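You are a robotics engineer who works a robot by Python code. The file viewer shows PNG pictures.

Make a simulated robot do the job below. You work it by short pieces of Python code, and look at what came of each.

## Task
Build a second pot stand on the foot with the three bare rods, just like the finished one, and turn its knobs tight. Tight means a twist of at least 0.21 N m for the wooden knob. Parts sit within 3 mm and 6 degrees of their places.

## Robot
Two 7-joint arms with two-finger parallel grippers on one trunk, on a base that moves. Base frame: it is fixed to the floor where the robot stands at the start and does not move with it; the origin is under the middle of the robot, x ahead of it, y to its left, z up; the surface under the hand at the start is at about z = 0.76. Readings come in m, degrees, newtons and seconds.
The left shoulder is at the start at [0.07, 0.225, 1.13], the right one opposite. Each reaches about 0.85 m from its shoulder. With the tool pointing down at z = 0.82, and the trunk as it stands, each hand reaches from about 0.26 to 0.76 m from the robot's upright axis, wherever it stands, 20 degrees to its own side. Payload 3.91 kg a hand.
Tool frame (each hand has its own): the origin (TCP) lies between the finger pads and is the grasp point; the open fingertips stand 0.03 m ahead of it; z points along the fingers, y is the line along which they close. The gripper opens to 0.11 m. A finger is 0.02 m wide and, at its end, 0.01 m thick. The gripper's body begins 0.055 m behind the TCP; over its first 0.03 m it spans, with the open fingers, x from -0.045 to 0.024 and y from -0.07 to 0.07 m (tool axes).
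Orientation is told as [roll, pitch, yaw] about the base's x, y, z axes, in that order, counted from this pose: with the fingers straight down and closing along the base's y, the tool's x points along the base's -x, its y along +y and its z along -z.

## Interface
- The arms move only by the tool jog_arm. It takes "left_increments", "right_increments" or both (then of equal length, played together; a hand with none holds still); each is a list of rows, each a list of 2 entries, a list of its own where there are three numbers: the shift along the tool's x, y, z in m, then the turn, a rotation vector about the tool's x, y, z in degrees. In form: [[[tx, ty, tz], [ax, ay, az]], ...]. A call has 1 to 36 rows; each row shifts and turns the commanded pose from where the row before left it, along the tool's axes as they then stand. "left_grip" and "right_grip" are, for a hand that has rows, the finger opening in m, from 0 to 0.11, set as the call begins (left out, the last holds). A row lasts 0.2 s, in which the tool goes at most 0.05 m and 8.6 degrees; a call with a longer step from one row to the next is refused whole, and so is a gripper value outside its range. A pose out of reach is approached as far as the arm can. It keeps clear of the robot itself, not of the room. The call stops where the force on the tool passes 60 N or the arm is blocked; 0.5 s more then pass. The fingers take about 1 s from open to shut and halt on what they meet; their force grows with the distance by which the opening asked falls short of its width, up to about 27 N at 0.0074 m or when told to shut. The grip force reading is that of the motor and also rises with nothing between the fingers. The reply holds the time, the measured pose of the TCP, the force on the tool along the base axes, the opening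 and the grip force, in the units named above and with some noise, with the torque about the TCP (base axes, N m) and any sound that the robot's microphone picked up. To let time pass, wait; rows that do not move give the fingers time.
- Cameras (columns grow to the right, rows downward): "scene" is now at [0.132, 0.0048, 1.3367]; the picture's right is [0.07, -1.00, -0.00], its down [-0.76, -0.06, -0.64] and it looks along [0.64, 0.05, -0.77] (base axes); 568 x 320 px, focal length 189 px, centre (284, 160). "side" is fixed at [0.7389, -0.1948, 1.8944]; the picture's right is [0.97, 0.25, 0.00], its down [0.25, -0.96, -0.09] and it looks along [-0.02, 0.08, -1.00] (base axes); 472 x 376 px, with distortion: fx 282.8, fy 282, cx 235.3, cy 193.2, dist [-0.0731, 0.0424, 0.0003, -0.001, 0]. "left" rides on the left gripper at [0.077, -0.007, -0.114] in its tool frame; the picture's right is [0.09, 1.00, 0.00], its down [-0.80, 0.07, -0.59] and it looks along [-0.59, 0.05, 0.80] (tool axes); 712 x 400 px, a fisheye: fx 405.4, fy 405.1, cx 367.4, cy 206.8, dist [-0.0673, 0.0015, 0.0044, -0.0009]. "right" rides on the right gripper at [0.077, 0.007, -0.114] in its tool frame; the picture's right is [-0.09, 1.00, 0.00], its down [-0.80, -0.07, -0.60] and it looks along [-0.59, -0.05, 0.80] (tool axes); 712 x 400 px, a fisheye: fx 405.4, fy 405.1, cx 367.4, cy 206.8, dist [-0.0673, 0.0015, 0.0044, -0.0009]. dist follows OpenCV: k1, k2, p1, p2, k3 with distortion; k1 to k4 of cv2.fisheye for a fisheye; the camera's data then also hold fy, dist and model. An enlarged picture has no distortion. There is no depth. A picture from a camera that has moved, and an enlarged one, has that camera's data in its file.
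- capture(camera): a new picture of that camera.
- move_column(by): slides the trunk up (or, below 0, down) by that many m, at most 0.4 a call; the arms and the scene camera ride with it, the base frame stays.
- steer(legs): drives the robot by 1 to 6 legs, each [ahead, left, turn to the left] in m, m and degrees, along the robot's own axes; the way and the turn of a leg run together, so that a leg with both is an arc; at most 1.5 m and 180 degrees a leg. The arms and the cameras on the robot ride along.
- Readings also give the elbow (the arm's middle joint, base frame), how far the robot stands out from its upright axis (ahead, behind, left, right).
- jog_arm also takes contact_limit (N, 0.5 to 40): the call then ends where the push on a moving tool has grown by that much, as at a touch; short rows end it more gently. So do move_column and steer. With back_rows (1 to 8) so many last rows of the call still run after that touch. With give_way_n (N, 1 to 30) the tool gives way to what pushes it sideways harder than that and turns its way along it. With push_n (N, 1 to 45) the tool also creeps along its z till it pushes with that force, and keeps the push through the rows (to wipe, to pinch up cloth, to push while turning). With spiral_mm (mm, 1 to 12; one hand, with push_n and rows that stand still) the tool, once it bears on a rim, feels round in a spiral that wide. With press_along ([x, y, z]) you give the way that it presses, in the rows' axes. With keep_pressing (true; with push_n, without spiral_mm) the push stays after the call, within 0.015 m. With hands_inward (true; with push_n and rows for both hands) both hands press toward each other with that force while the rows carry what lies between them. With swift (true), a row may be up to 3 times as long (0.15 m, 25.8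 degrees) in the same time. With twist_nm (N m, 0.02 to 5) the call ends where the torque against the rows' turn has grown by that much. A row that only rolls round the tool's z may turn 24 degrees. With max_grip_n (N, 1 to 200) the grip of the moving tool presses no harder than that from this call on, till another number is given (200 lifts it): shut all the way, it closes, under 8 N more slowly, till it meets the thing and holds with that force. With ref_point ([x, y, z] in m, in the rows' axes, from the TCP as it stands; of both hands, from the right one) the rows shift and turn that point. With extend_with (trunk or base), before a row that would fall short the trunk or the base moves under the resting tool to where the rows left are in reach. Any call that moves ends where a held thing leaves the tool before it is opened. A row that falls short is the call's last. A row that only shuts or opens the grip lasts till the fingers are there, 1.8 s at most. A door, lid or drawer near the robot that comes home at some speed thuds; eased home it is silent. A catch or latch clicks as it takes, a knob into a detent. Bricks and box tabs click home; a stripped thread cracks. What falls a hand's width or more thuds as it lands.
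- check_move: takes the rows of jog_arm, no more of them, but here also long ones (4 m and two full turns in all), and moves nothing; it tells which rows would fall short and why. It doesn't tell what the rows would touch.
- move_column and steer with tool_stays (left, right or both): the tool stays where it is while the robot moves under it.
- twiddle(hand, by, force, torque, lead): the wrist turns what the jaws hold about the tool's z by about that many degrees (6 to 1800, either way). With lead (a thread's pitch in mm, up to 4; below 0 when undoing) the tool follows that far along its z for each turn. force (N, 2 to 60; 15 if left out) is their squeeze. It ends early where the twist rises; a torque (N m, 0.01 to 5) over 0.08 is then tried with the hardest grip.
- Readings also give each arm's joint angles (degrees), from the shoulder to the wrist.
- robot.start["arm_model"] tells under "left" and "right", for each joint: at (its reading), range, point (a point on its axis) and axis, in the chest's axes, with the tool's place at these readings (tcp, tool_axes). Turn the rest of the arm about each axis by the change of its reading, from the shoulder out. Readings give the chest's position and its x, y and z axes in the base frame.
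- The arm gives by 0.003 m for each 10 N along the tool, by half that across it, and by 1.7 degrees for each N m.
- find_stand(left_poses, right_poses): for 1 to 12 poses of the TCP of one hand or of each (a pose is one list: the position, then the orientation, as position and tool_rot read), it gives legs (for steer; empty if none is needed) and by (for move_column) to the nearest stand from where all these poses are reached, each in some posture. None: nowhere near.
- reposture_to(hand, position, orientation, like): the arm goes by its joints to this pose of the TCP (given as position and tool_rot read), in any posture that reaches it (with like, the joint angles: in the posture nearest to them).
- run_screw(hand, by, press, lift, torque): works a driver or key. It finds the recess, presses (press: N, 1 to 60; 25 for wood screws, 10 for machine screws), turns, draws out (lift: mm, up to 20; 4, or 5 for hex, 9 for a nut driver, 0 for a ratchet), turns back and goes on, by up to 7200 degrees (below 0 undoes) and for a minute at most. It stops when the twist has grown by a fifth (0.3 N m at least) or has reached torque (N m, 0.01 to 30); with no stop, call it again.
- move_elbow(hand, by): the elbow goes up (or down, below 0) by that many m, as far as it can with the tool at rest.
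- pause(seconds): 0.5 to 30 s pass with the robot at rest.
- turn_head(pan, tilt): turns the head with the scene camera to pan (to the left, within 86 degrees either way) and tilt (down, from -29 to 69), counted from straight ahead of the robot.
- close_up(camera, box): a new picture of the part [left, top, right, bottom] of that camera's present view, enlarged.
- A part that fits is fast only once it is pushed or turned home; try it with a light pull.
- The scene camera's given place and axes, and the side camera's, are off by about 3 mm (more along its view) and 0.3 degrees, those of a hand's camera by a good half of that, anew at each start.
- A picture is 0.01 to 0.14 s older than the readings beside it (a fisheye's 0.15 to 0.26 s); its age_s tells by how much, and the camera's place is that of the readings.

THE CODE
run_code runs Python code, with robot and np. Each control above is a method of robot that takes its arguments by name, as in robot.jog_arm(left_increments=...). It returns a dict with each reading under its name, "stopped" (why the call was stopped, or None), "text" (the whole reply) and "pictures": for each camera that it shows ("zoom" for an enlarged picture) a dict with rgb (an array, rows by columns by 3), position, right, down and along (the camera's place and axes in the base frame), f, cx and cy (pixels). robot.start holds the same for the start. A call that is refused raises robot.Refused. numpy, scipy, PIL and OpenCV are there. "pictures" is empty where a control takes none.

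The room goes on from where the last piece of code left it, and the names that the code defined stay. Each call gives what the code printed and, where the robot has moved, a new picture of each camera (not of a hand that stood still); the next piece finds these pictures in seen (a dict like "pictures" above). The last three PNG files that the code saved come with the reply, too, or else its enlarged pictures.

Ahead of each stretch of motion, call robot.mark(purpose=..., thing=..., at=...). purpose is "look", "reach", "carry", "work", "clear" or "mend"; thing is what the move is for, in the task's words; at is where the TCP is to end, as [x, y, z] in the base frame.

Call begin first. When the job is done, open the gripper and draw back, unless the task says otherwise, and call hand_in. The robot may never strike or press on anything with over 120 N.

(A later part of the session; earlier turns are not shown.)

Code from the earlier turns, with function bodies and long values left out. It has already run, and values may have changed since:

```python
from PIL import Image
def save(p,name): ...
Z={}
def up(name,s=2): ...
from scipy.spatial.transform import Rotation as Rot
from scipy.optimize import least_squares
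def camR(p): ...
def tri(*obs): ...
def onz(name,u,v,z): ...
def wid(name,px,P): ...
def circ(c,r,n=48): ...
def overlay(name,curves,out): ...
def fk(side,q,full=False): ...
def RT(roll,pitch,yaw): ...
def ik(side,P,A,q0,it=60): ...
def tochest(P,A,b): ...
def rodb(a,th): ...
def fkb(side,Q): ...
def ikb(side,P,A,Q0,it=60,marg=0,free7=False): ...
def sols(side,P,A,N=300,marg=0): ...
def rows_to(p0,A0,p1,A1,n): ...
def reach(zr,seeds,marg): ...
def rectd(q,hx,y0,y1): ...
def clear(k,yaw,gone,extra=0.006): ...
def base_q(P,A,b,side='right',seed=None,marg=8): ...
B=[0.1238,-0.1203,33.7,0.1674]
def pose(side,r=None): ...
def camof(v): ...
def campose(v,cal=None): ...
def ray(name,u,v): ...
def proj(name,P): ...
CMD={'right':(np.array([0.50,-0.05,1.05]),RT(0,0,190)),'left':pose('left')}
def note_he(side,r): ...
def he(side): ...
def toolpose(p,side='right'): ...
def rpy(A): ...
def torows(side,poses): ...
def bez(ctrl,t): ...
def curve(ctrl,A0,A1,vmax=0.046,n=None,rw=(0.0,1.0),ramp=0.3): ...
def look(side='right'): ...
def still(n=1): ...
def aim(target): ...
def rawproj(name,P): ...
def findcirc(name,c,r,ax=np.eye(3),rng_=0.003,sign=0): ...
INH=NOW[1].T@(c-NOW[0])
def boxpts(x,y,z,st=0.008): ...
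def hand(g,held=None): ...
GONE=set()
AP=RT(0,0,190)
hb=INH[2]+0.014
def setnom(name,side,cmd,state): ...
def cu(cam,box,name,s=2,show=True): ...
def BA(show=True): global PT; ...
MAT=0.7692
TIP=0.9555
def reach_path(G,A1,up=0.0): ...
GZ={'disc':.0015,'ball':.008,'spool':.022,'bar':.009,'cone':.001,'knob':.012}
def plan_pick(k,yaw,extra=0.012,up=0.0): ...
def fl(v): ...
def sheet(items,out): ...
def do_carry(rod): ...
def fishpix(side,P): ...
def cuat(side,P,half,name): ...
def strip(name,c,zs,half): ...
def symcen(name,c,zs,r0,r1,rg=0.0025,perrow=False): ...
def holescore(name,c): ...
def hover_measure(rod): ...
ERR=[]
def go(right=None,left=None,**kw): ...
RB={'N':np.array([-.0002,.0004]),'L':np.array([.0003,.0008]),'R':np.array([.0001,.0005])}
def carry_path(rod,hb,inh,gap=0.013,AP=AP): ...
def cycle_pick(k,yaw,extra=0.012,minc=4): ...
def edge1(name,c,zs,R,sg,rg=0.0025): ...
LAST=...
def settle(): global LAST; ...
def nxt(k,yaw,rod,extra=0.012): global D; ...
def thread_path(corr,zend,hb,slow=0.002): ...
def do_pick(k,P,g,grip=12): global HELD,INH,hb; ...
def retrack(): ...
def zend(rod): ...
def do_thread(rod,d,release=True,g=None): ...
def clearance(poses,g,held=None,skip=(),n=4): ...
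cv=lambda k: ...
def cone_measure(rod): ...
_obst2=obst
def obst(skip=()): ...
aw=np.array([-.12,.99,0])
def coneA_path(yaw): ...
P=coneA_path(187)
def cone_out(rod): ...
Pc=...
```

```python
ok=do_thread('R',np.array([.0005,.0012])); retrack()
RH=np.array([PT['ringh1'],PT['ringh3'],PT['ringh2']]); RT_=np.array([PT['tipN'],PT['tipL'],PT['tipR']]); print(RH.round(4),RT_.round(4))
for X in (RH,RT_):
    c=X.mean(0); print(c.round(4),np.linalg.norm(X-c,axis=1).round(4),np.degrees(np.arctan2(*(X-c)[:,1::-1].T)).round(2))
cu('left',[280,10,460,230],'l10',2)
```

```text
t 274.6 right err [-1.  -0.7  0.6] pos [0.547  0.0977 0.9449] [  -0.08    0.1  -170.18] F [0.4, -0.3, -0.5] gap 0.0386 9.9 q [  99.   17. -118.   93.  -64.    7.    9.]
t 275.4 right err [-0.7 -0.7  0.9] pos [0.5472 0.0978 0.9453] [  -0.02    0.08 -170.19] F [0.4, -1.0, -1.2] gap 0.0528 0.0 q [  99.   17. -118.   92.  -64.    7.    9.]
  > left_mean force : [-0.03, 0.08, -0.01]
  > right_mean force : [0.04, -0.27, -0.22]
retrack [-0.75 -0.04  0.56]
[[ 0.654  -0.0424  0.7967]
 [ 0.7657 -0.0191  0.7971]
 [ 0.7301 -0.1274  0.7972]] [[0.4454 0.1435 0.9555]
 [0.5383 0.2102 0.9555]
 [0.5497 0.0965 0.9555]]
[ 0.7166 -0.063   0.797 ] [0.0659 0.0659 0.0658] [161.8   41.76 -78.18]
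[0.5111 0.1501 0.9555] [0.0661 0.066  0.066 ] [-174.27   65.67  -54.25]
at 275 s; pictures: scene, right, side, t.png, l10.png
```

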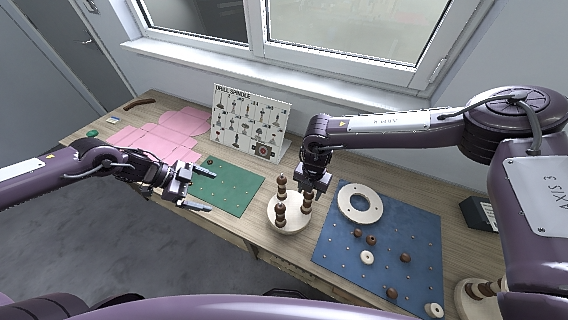

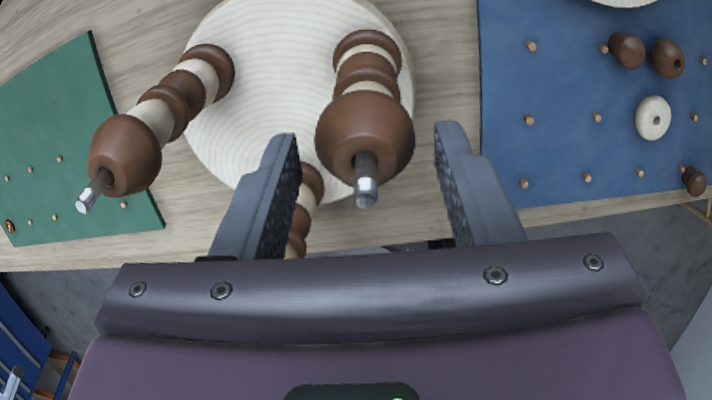

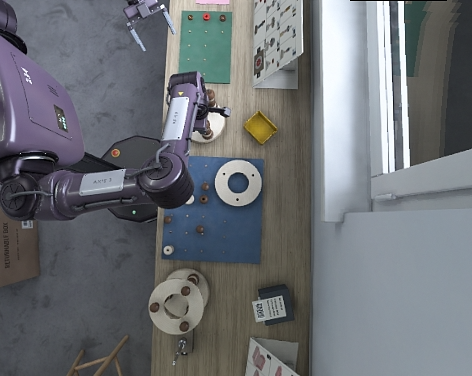

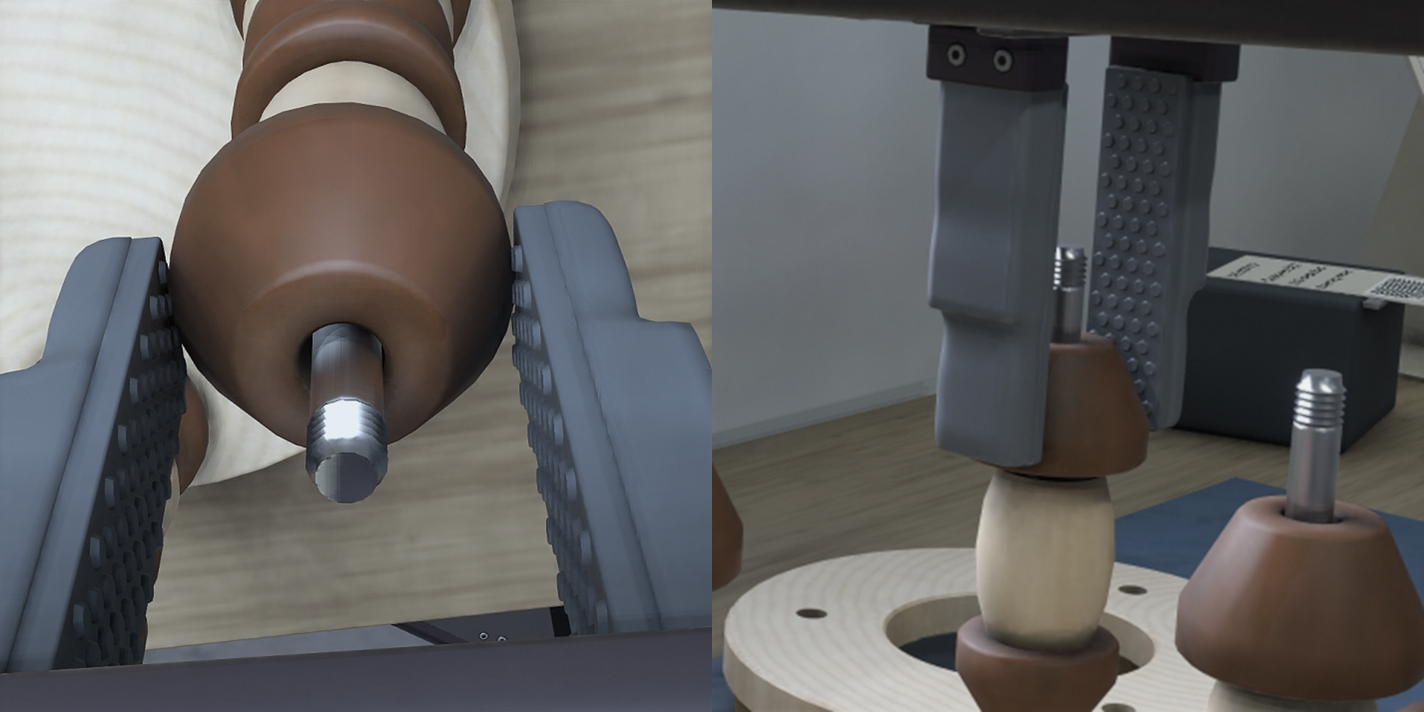

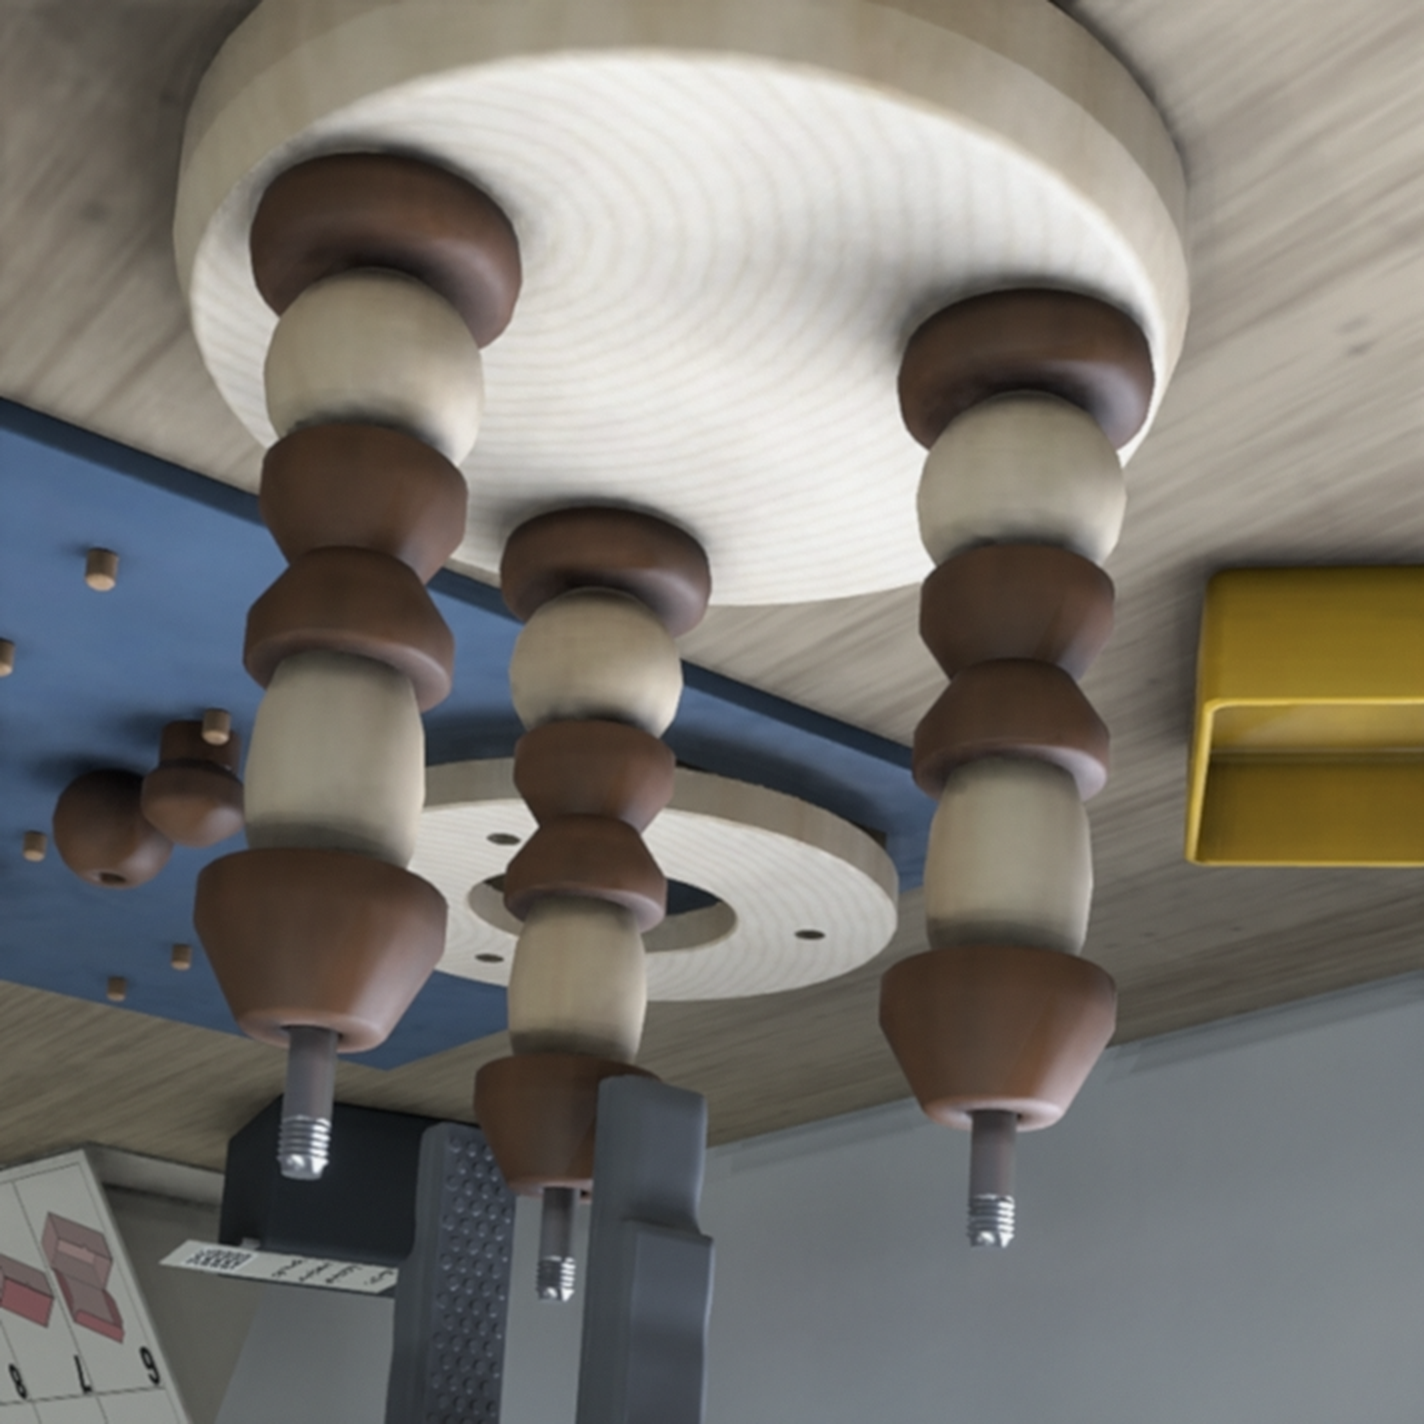

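```python
print(proj('l10',RT_).round(0),'seen N (302,1173) L (990,1242) R (555,1298)')
for k,uv in (('N',(311,1034)),('L',(994,1112))):
    o,d=ray('l10',*uv); t=np.linalg.norm(PT['tip'+k][:2]-o[:2])/np.linalg.norm(d[:2]); print('cone top',k,(o+t*d).round(4))
RC=RH.mean(0); o=campose('l3')[0]; w=(o-RC)*[1,1,0]; w/=np.linalg.norm(w); E=RC+.0915*w
print('ring edge px',proj('l3',[E-[0,0,h] for h in (0,.012,.013,.014)]).round(0),'seen top 801, bottom 756')
er=(PT['ringh2']-RC)*[1,1,0]; er/=np.linalg.norm(er); YR=np.degrees(np.arctan2(er[1],er[0]))+270; print(YR)
G=RC*[1,1,0]+.0665*er+[0,0,.797-.012+.03]
p0,A0=CMD['right']; d=G-p0; d[2]=0
P=curve([p0,[*p0[:2],1.02],[*p0[:2],1.04],p0*[1,1,0]+0.6*d+[0,0,1.01],[*G[:2],G[2]+.12],[*G[:2],G[2]+.08],G],A0,RT(0,0,YR),ramp=.36)
print(len(P),clearance(P,.064,None,('ring',)),robot.check_move(right_increments=torows('right',P))['text'])
```

```text
[[ 300. 1178.]
 [ 989. 1250.]
 [ 554. 1303.]] seen N (302,1173) L (990,1242) R (555,1298)
cone top N [0.4451 0.1432 0.9321]
cone top L [0.5382 0.2101 0.9317]
ring edge px [[636. 810.]
 [639. 764.]
 [640. 760.]
 [640. 756.]] seen top 801, bottom 756
191.8163992972915
13 [('cone@R', 10), ('bar@R', 16), ('rodR', 19), ('cone@L', 43)] every row is in reach
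at 275 s; pictures: scene, side
```

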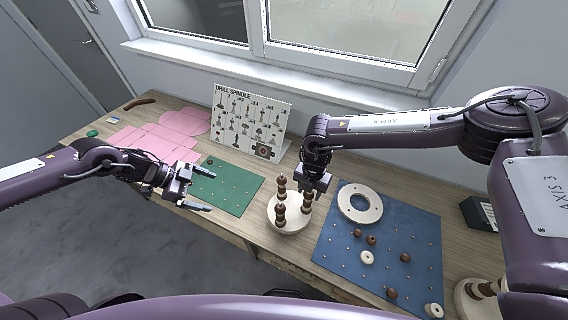

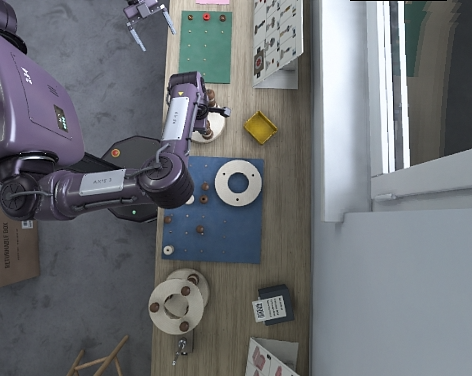

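```python
robot.mark(purpose='reach',thing='top ring on the mat',at=fl(G))
r=go(P,right_grip=0.064)
if not r['stopped']:
    r=go(still(),right_grip=0.0,max_grip_n=200)
    cu('right',[280,80,460,260],'rg1',1,False); cuat('right',PT['ringh3'],50,'rg2')
    p,A=CMD['right']; dz=0.8*np.mean([e[2] for e in ERR[-2:]])
    h2=findcirc('rg1',PT['ringh2']*[1,1,0]+[0,0,.797-dz],.0047,np.eye(3),.004); h3=findcirc('rg2',PT['ringh3']*[1,1,0]+[0,0,.797-dz],.0047,np.eye(3),.005)
    print(h2,h3,np.linalg.norm(h2[0]-h3[0])); print(A.T@(h2[0]-p),A.T@(h3[0]-p))
    sheet([('rg1',[(circ(h2[0],h2[1]),'lime')]),('rg2',[(circ(h3[0],h3[1]),'lime')])],'v.png')
```

```text
t 279.0 right err [-0.3 -0.2 -0.4] pos [ 0.7299 -0.1283  0.8146] [  -0.3     0.03 -168.06] F [0.7, 0.4, -0.4] gap 0.0639 0.2 q [  84.   46. -127.   76.  -49.    6.  -35.]
t 280.2 right err [-0.3 -0.7 -0.2] pos [ 0.7299 -0.1288  0.8148] [  -0.21   -0.03 -168.13] F [0.2, -0.5, 1.7] gap 0.0512 26.8 q [  84.   46. -127.   75.  -49.    6.  -35.]
  > left_mean force : [0.07, -0.09, -0.09]
  > right_mean force : [0.23, -0.43, 1.29]
(array([ 0.73271241, -0.12782014,  0.797183  ]), np.float64(0.004854406957116508), np.float64(0.8487642204391759)) (array([ 0.7654117 , -0.02079653,  0.797183  ]), np.float64(0.004822611450490933), np.float64(0.895838873763762)) 0.11190754326373382
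[0.00248133 0.000251   0.017817  ] [ 0.05640358 -0.09780862  0.017817  ]
at 280 s; pictures: scene, right, side, v.png
```

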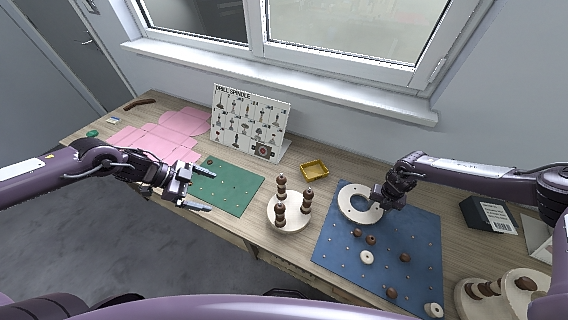

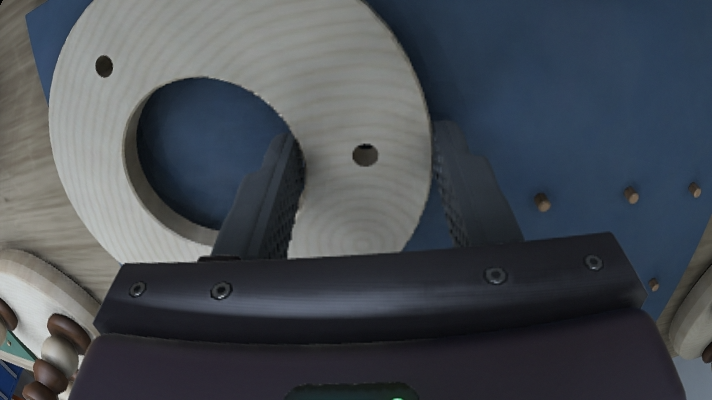

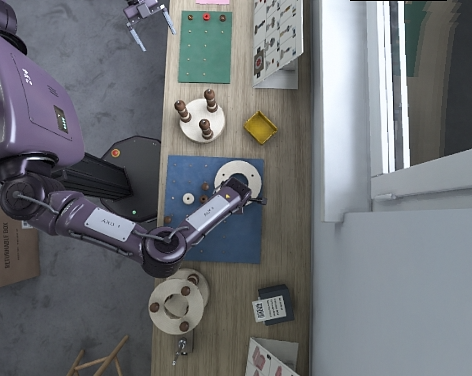

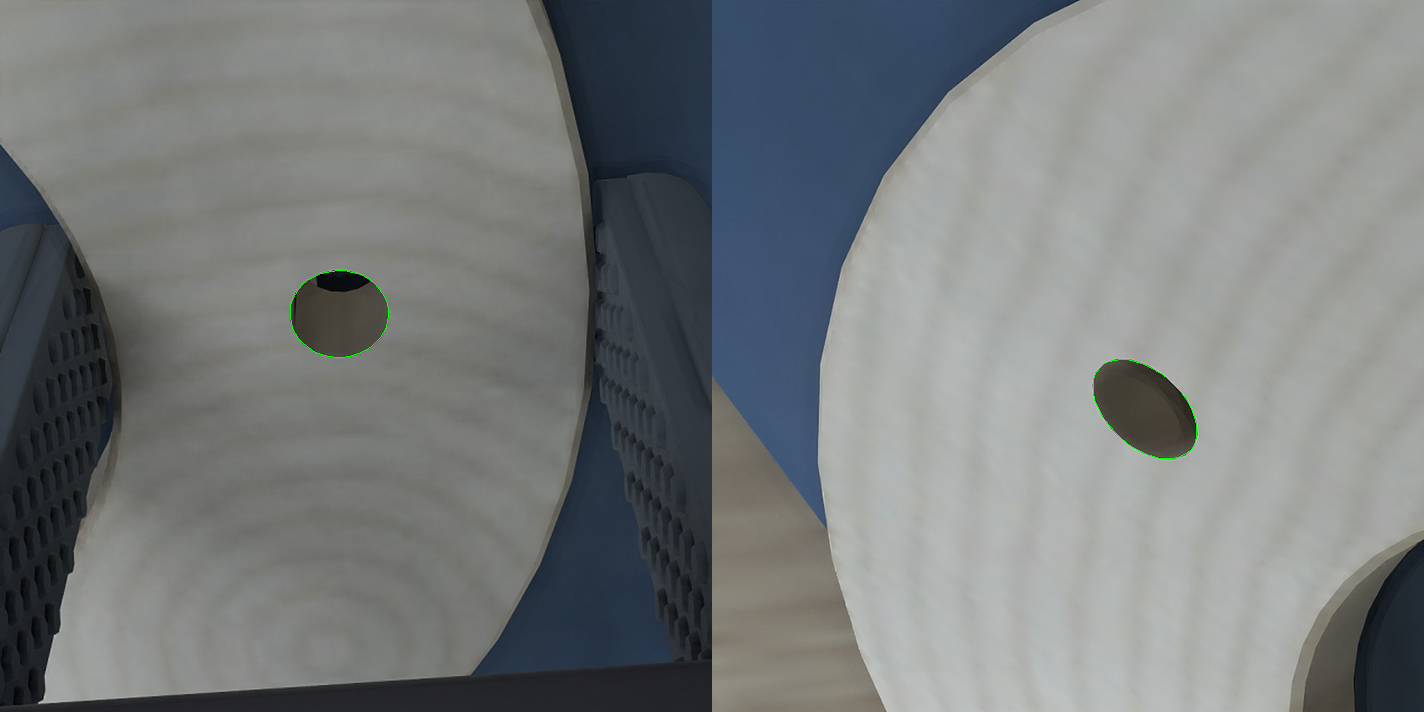

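```python
cu('side',[155,150,270,268],'s4',3,False)
cu('side',[210,152,270,212],'s5',2)
for nm in ('s1','s4'):
    print(nm,[findcirc(nm,PT[k],.0048,np.eye(3),.004)[0].round(4) for k in ('ringh1','ringh3')])
def solve_scale(h2,h3,o):
    f=lambda s:np.linalg.norm((h2-h3)*s)-.1143
    s=.1143/np.linalg.norm(h2-h3); return o+(h2-o)*s,o+(h3-o)*s
a2,a3=solve_scale(h2[0],h3[0],campose('rg1')[0]); print(A.T@(a2-p),A.T@(a3-p))
for k,nm in (('ringh1','r2'),('ringh2','r2'),('ringh3','r2')): print(findcirc(nm,PT[k],.0048,np.eye(3),.002)[1])
```

```text
s1 [array([ 0.6545, -0.0429,  0.7967]), array([ 0.7658, -0.0195,  0.7971])]
s4 [array([ 0.6534, -0.0469,  0.7967]), array([ 0.7641, -0.0212,  0.7971])]
[0.00092384 0.00010969 0.02060876] [ 0.05599889 -0.10004633  0.02060876]
0.004669706069542125
0.004664512990856978
0.0047081372349394145
at 280 s; pictures: s5.png
```

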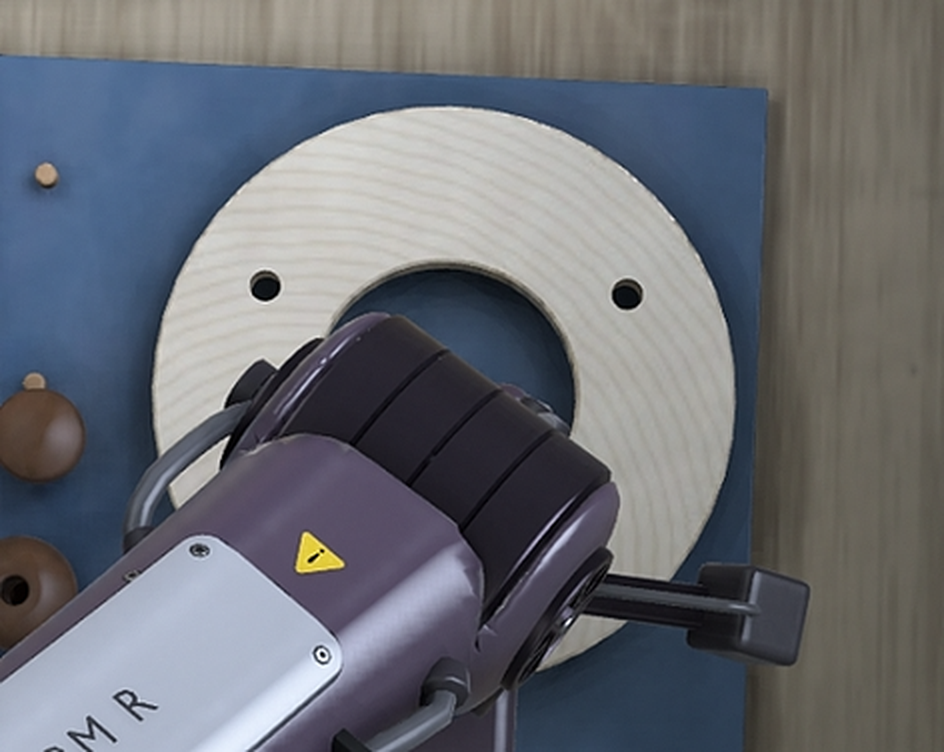

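```python
i2=np.array([.0012,.0001,.0196]); v=np.array([.05508,-.10016,0]); i3=i2+v
Rz=lambda a:Rot.from_euler('z',a,degrees=True).as_matrix()
i1=i2+Rz(-60)@v; print(i1,i3)
RIN=np.array([i1,i3,i2])   # holes for N, L, R in the tool frame (top face)
def fit_place(RIN,tg):
    s=least_squares(lambda x:((RT(0,0,x[2])@RIN.T).T[:,:2]+x[:2]-tg[:,:2]).ravel(),[.55,.1,215]); return s.x,np.abs(s.fun).max()
x,e=fit_place(RIN,RT_+[.0003,.0005,0]); print(x,e)
AR=RT(0,0,x[2]); E=np.array([x[0],x[1],TIP+.012+i2[2]+.012]); p0,A0=CMD['right']; d=E-p0; d[2]=0; h=E[2]-p0[2]
P=curve([p0,p0+[0,0,.10],p0+[0,0,h+.0],p0+0.1*d+[0,0,h+.06],E-0.4*d+[0,0,.035],E+[0,0,.025],E],A0,AR,vmax=.036,rw=(0.25,0.92),ramp=0.4)+[(E-[0,0,dz],AR) for dz in (.003,.005)]
rc=RIN.mean(0); RP=np.vstack([circ([rc[0],rc[1],z],r_,90) for z in (i2[2],i2[2]+.012) for r_ in (.0415,.05,.058,.066,.074,.082,.0915)])
_hand=hand
def hand(g,held=None): return np.vstack([_hand(g,None),RP]) if held=='ring' else _hand(g,held)
GONE.add('ring'); print(len(P),clearance(P,.051,'ring',(),8),robot.check_move(right_increments=torows('right',P))['text'])
print(np.round([q for q,_ in P],3))
```

```text
[-0.0580011  -0.09768068  0.0196    ] [ 0.05628 -0.10006  0.0196 ]
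[  0.54888598   0.09637458 214.52065317] 7.224750154372073e-05
20 [('rodN', 7), ('rodL', 7), ('rodR', 7), ('knobC', 24), ('cone@N', 28), ('cone@L', 28), ('cone@R', 28), ('dball', 39)] every row is in reach
[[ 0.73  -0.128  0.819]
 [ 0.73  -0.128  0.83 ]
 [ 0.73  -0.128  0.849]
 [ 0.73  -0.128  0.873]
 [ 0.729 -0.126  0.902]
 [ 0.725 -0.122  0.935]
 [ 0.718 -0.113  0.968]
 [ 0.704 -0.096  0.995]
 [ 0.685 -0.072  1.014]
 [ 0.664 -0.046  1.024]
 [ 0.642 -0.019  1.028]
 [ 0.62   0.009  1.028]
 [ 0.599  0.034  1.026]
 [ 0.581  0.057  1.022]
 [ 0.566  0.075  1.016]
 [ 0.555  0.089  1.01 ]
 [ 0.55   0.096  1.003]
 [ 0.549  0.096  0.999]
 [ 0.549  0.096  0.996]
 [ 0.549  0.096  0.994]]
at 280 s; pictures: scene, side
```

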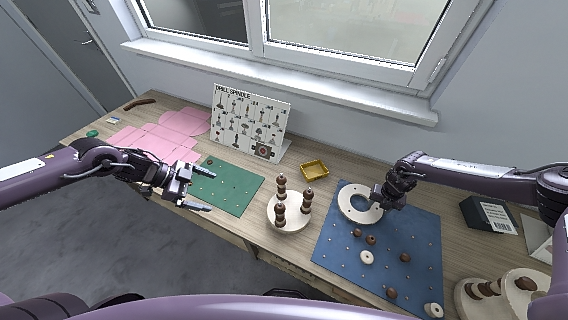

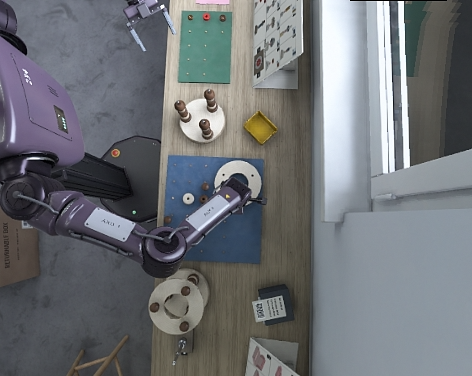

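```python
P=P[:-2]
robot.mark(purpose='carry',thing='top ring onto the three rods',at=fl([E[0],E[1],.9325+.012+i2[2]]))
if not go(P)['stopped']:
    settle(); print(LAST['right_mean force'],LAST['right_wrist_torque'])
    cu('left',[250,130,480,250],'lr',2); cu('right',[40,0,460,270],'rr',2)
```

```text
t 284.9 right err [ 0.3 -1.7  0.1] pos [0.5492 0.0947 0.9992] [   0.1     0.04 -145.69] F [0.2, 0.2, -1.1] gap 0.0512 26.9 q [ 102.   20. -112.   96.  -71.    9.  -15.]
[0.08, -0.01, -1.87] [-0.1, -0.08, 0.03]
at 285 s; pictures: scene, right, side, lr.png, rr.png
```

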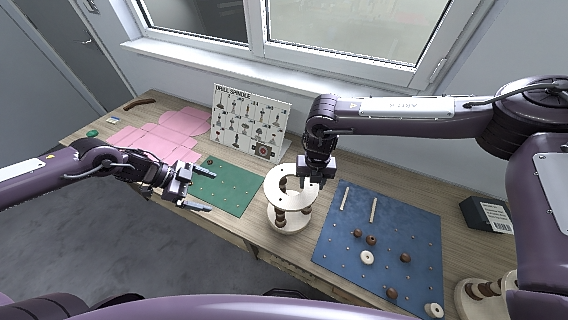

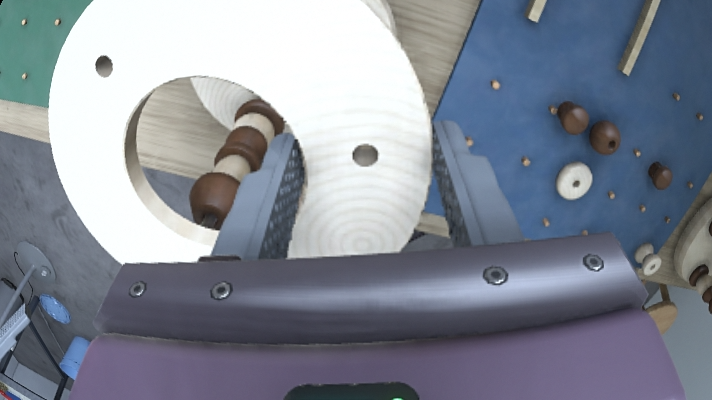

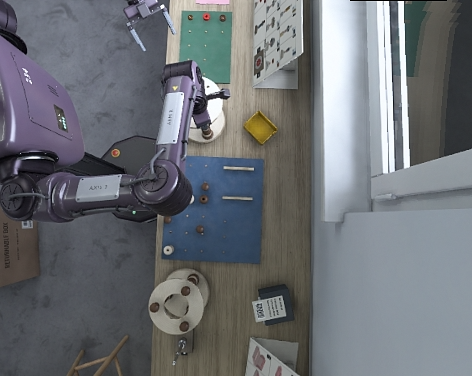

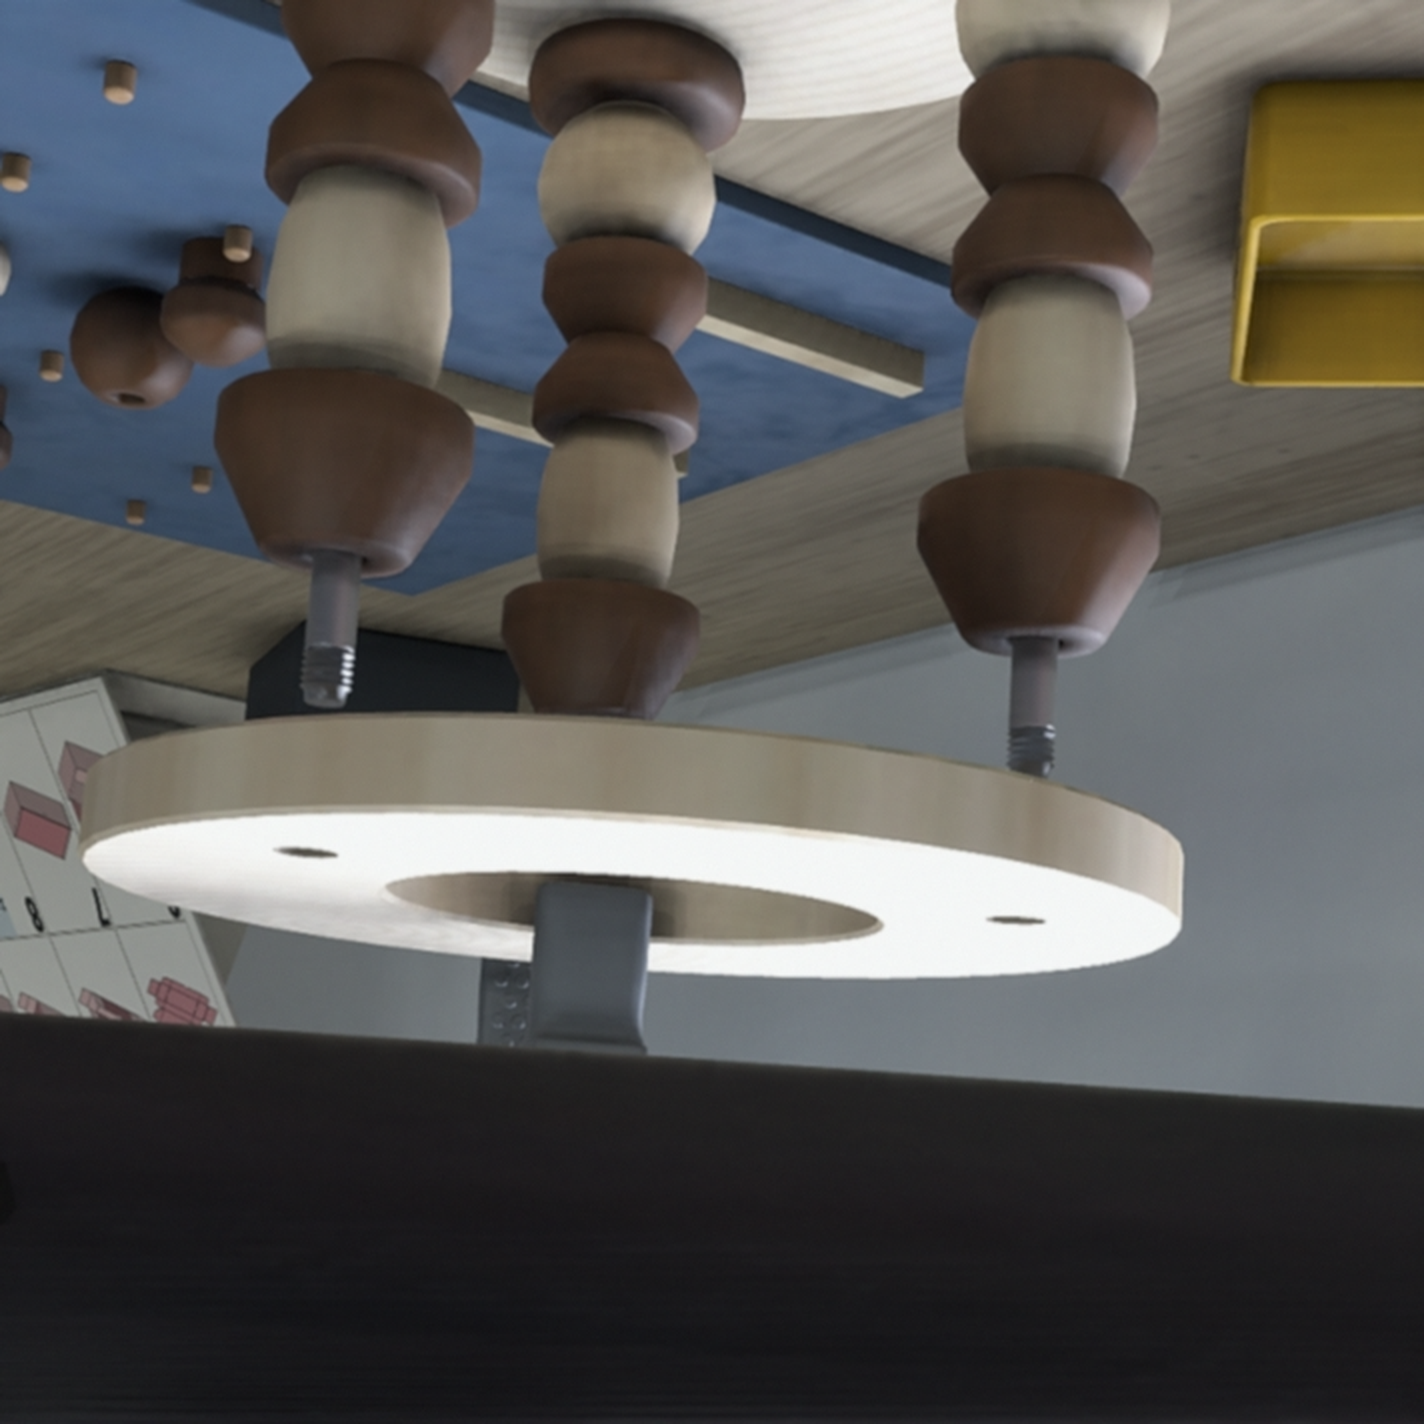

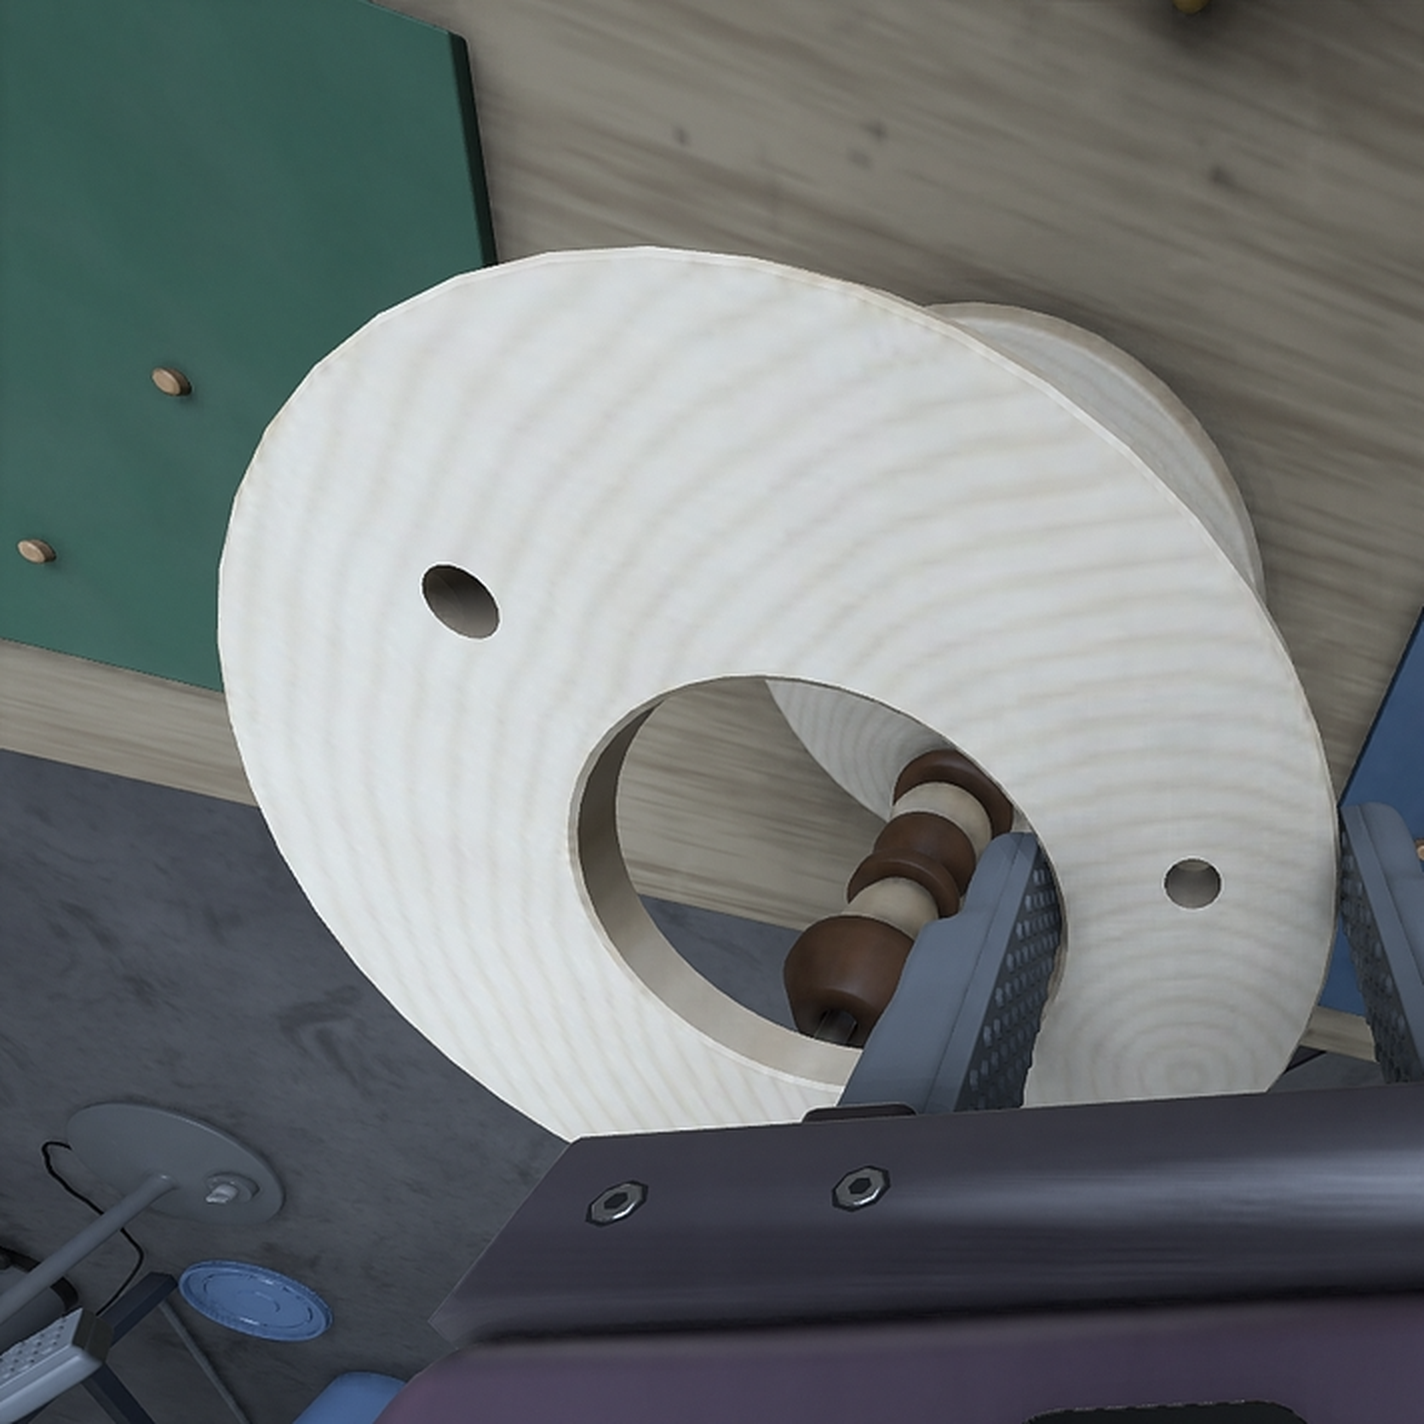

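```python
cuat('left',[*PT['tipN'][:2],.962],33,'lN'); cuat('left',[*PT['tipL'][:2],.962],33,'lL')
ims=[np.asarray(Z[k]['rgb']).astype(np.uint8) for k in ('lN','lL')]; Image.fromarray(np.hstack(ims)).save('a.png')
cu('right',[180,150,280,250],'rN',1,False); cu('right',[60,20,150,110],'rL',1,False)
ims=[np.asarray(Z[k]['rgb']).astype(np.uint8) for k in ('rN','rL')]; Image.fromarray(np.hstack(ims)).save('b.png')
cu('scene',[255,160,330,225],'cs',3)
```

```text
at 285 s; pictures: a.png, b.png, cs.png
```

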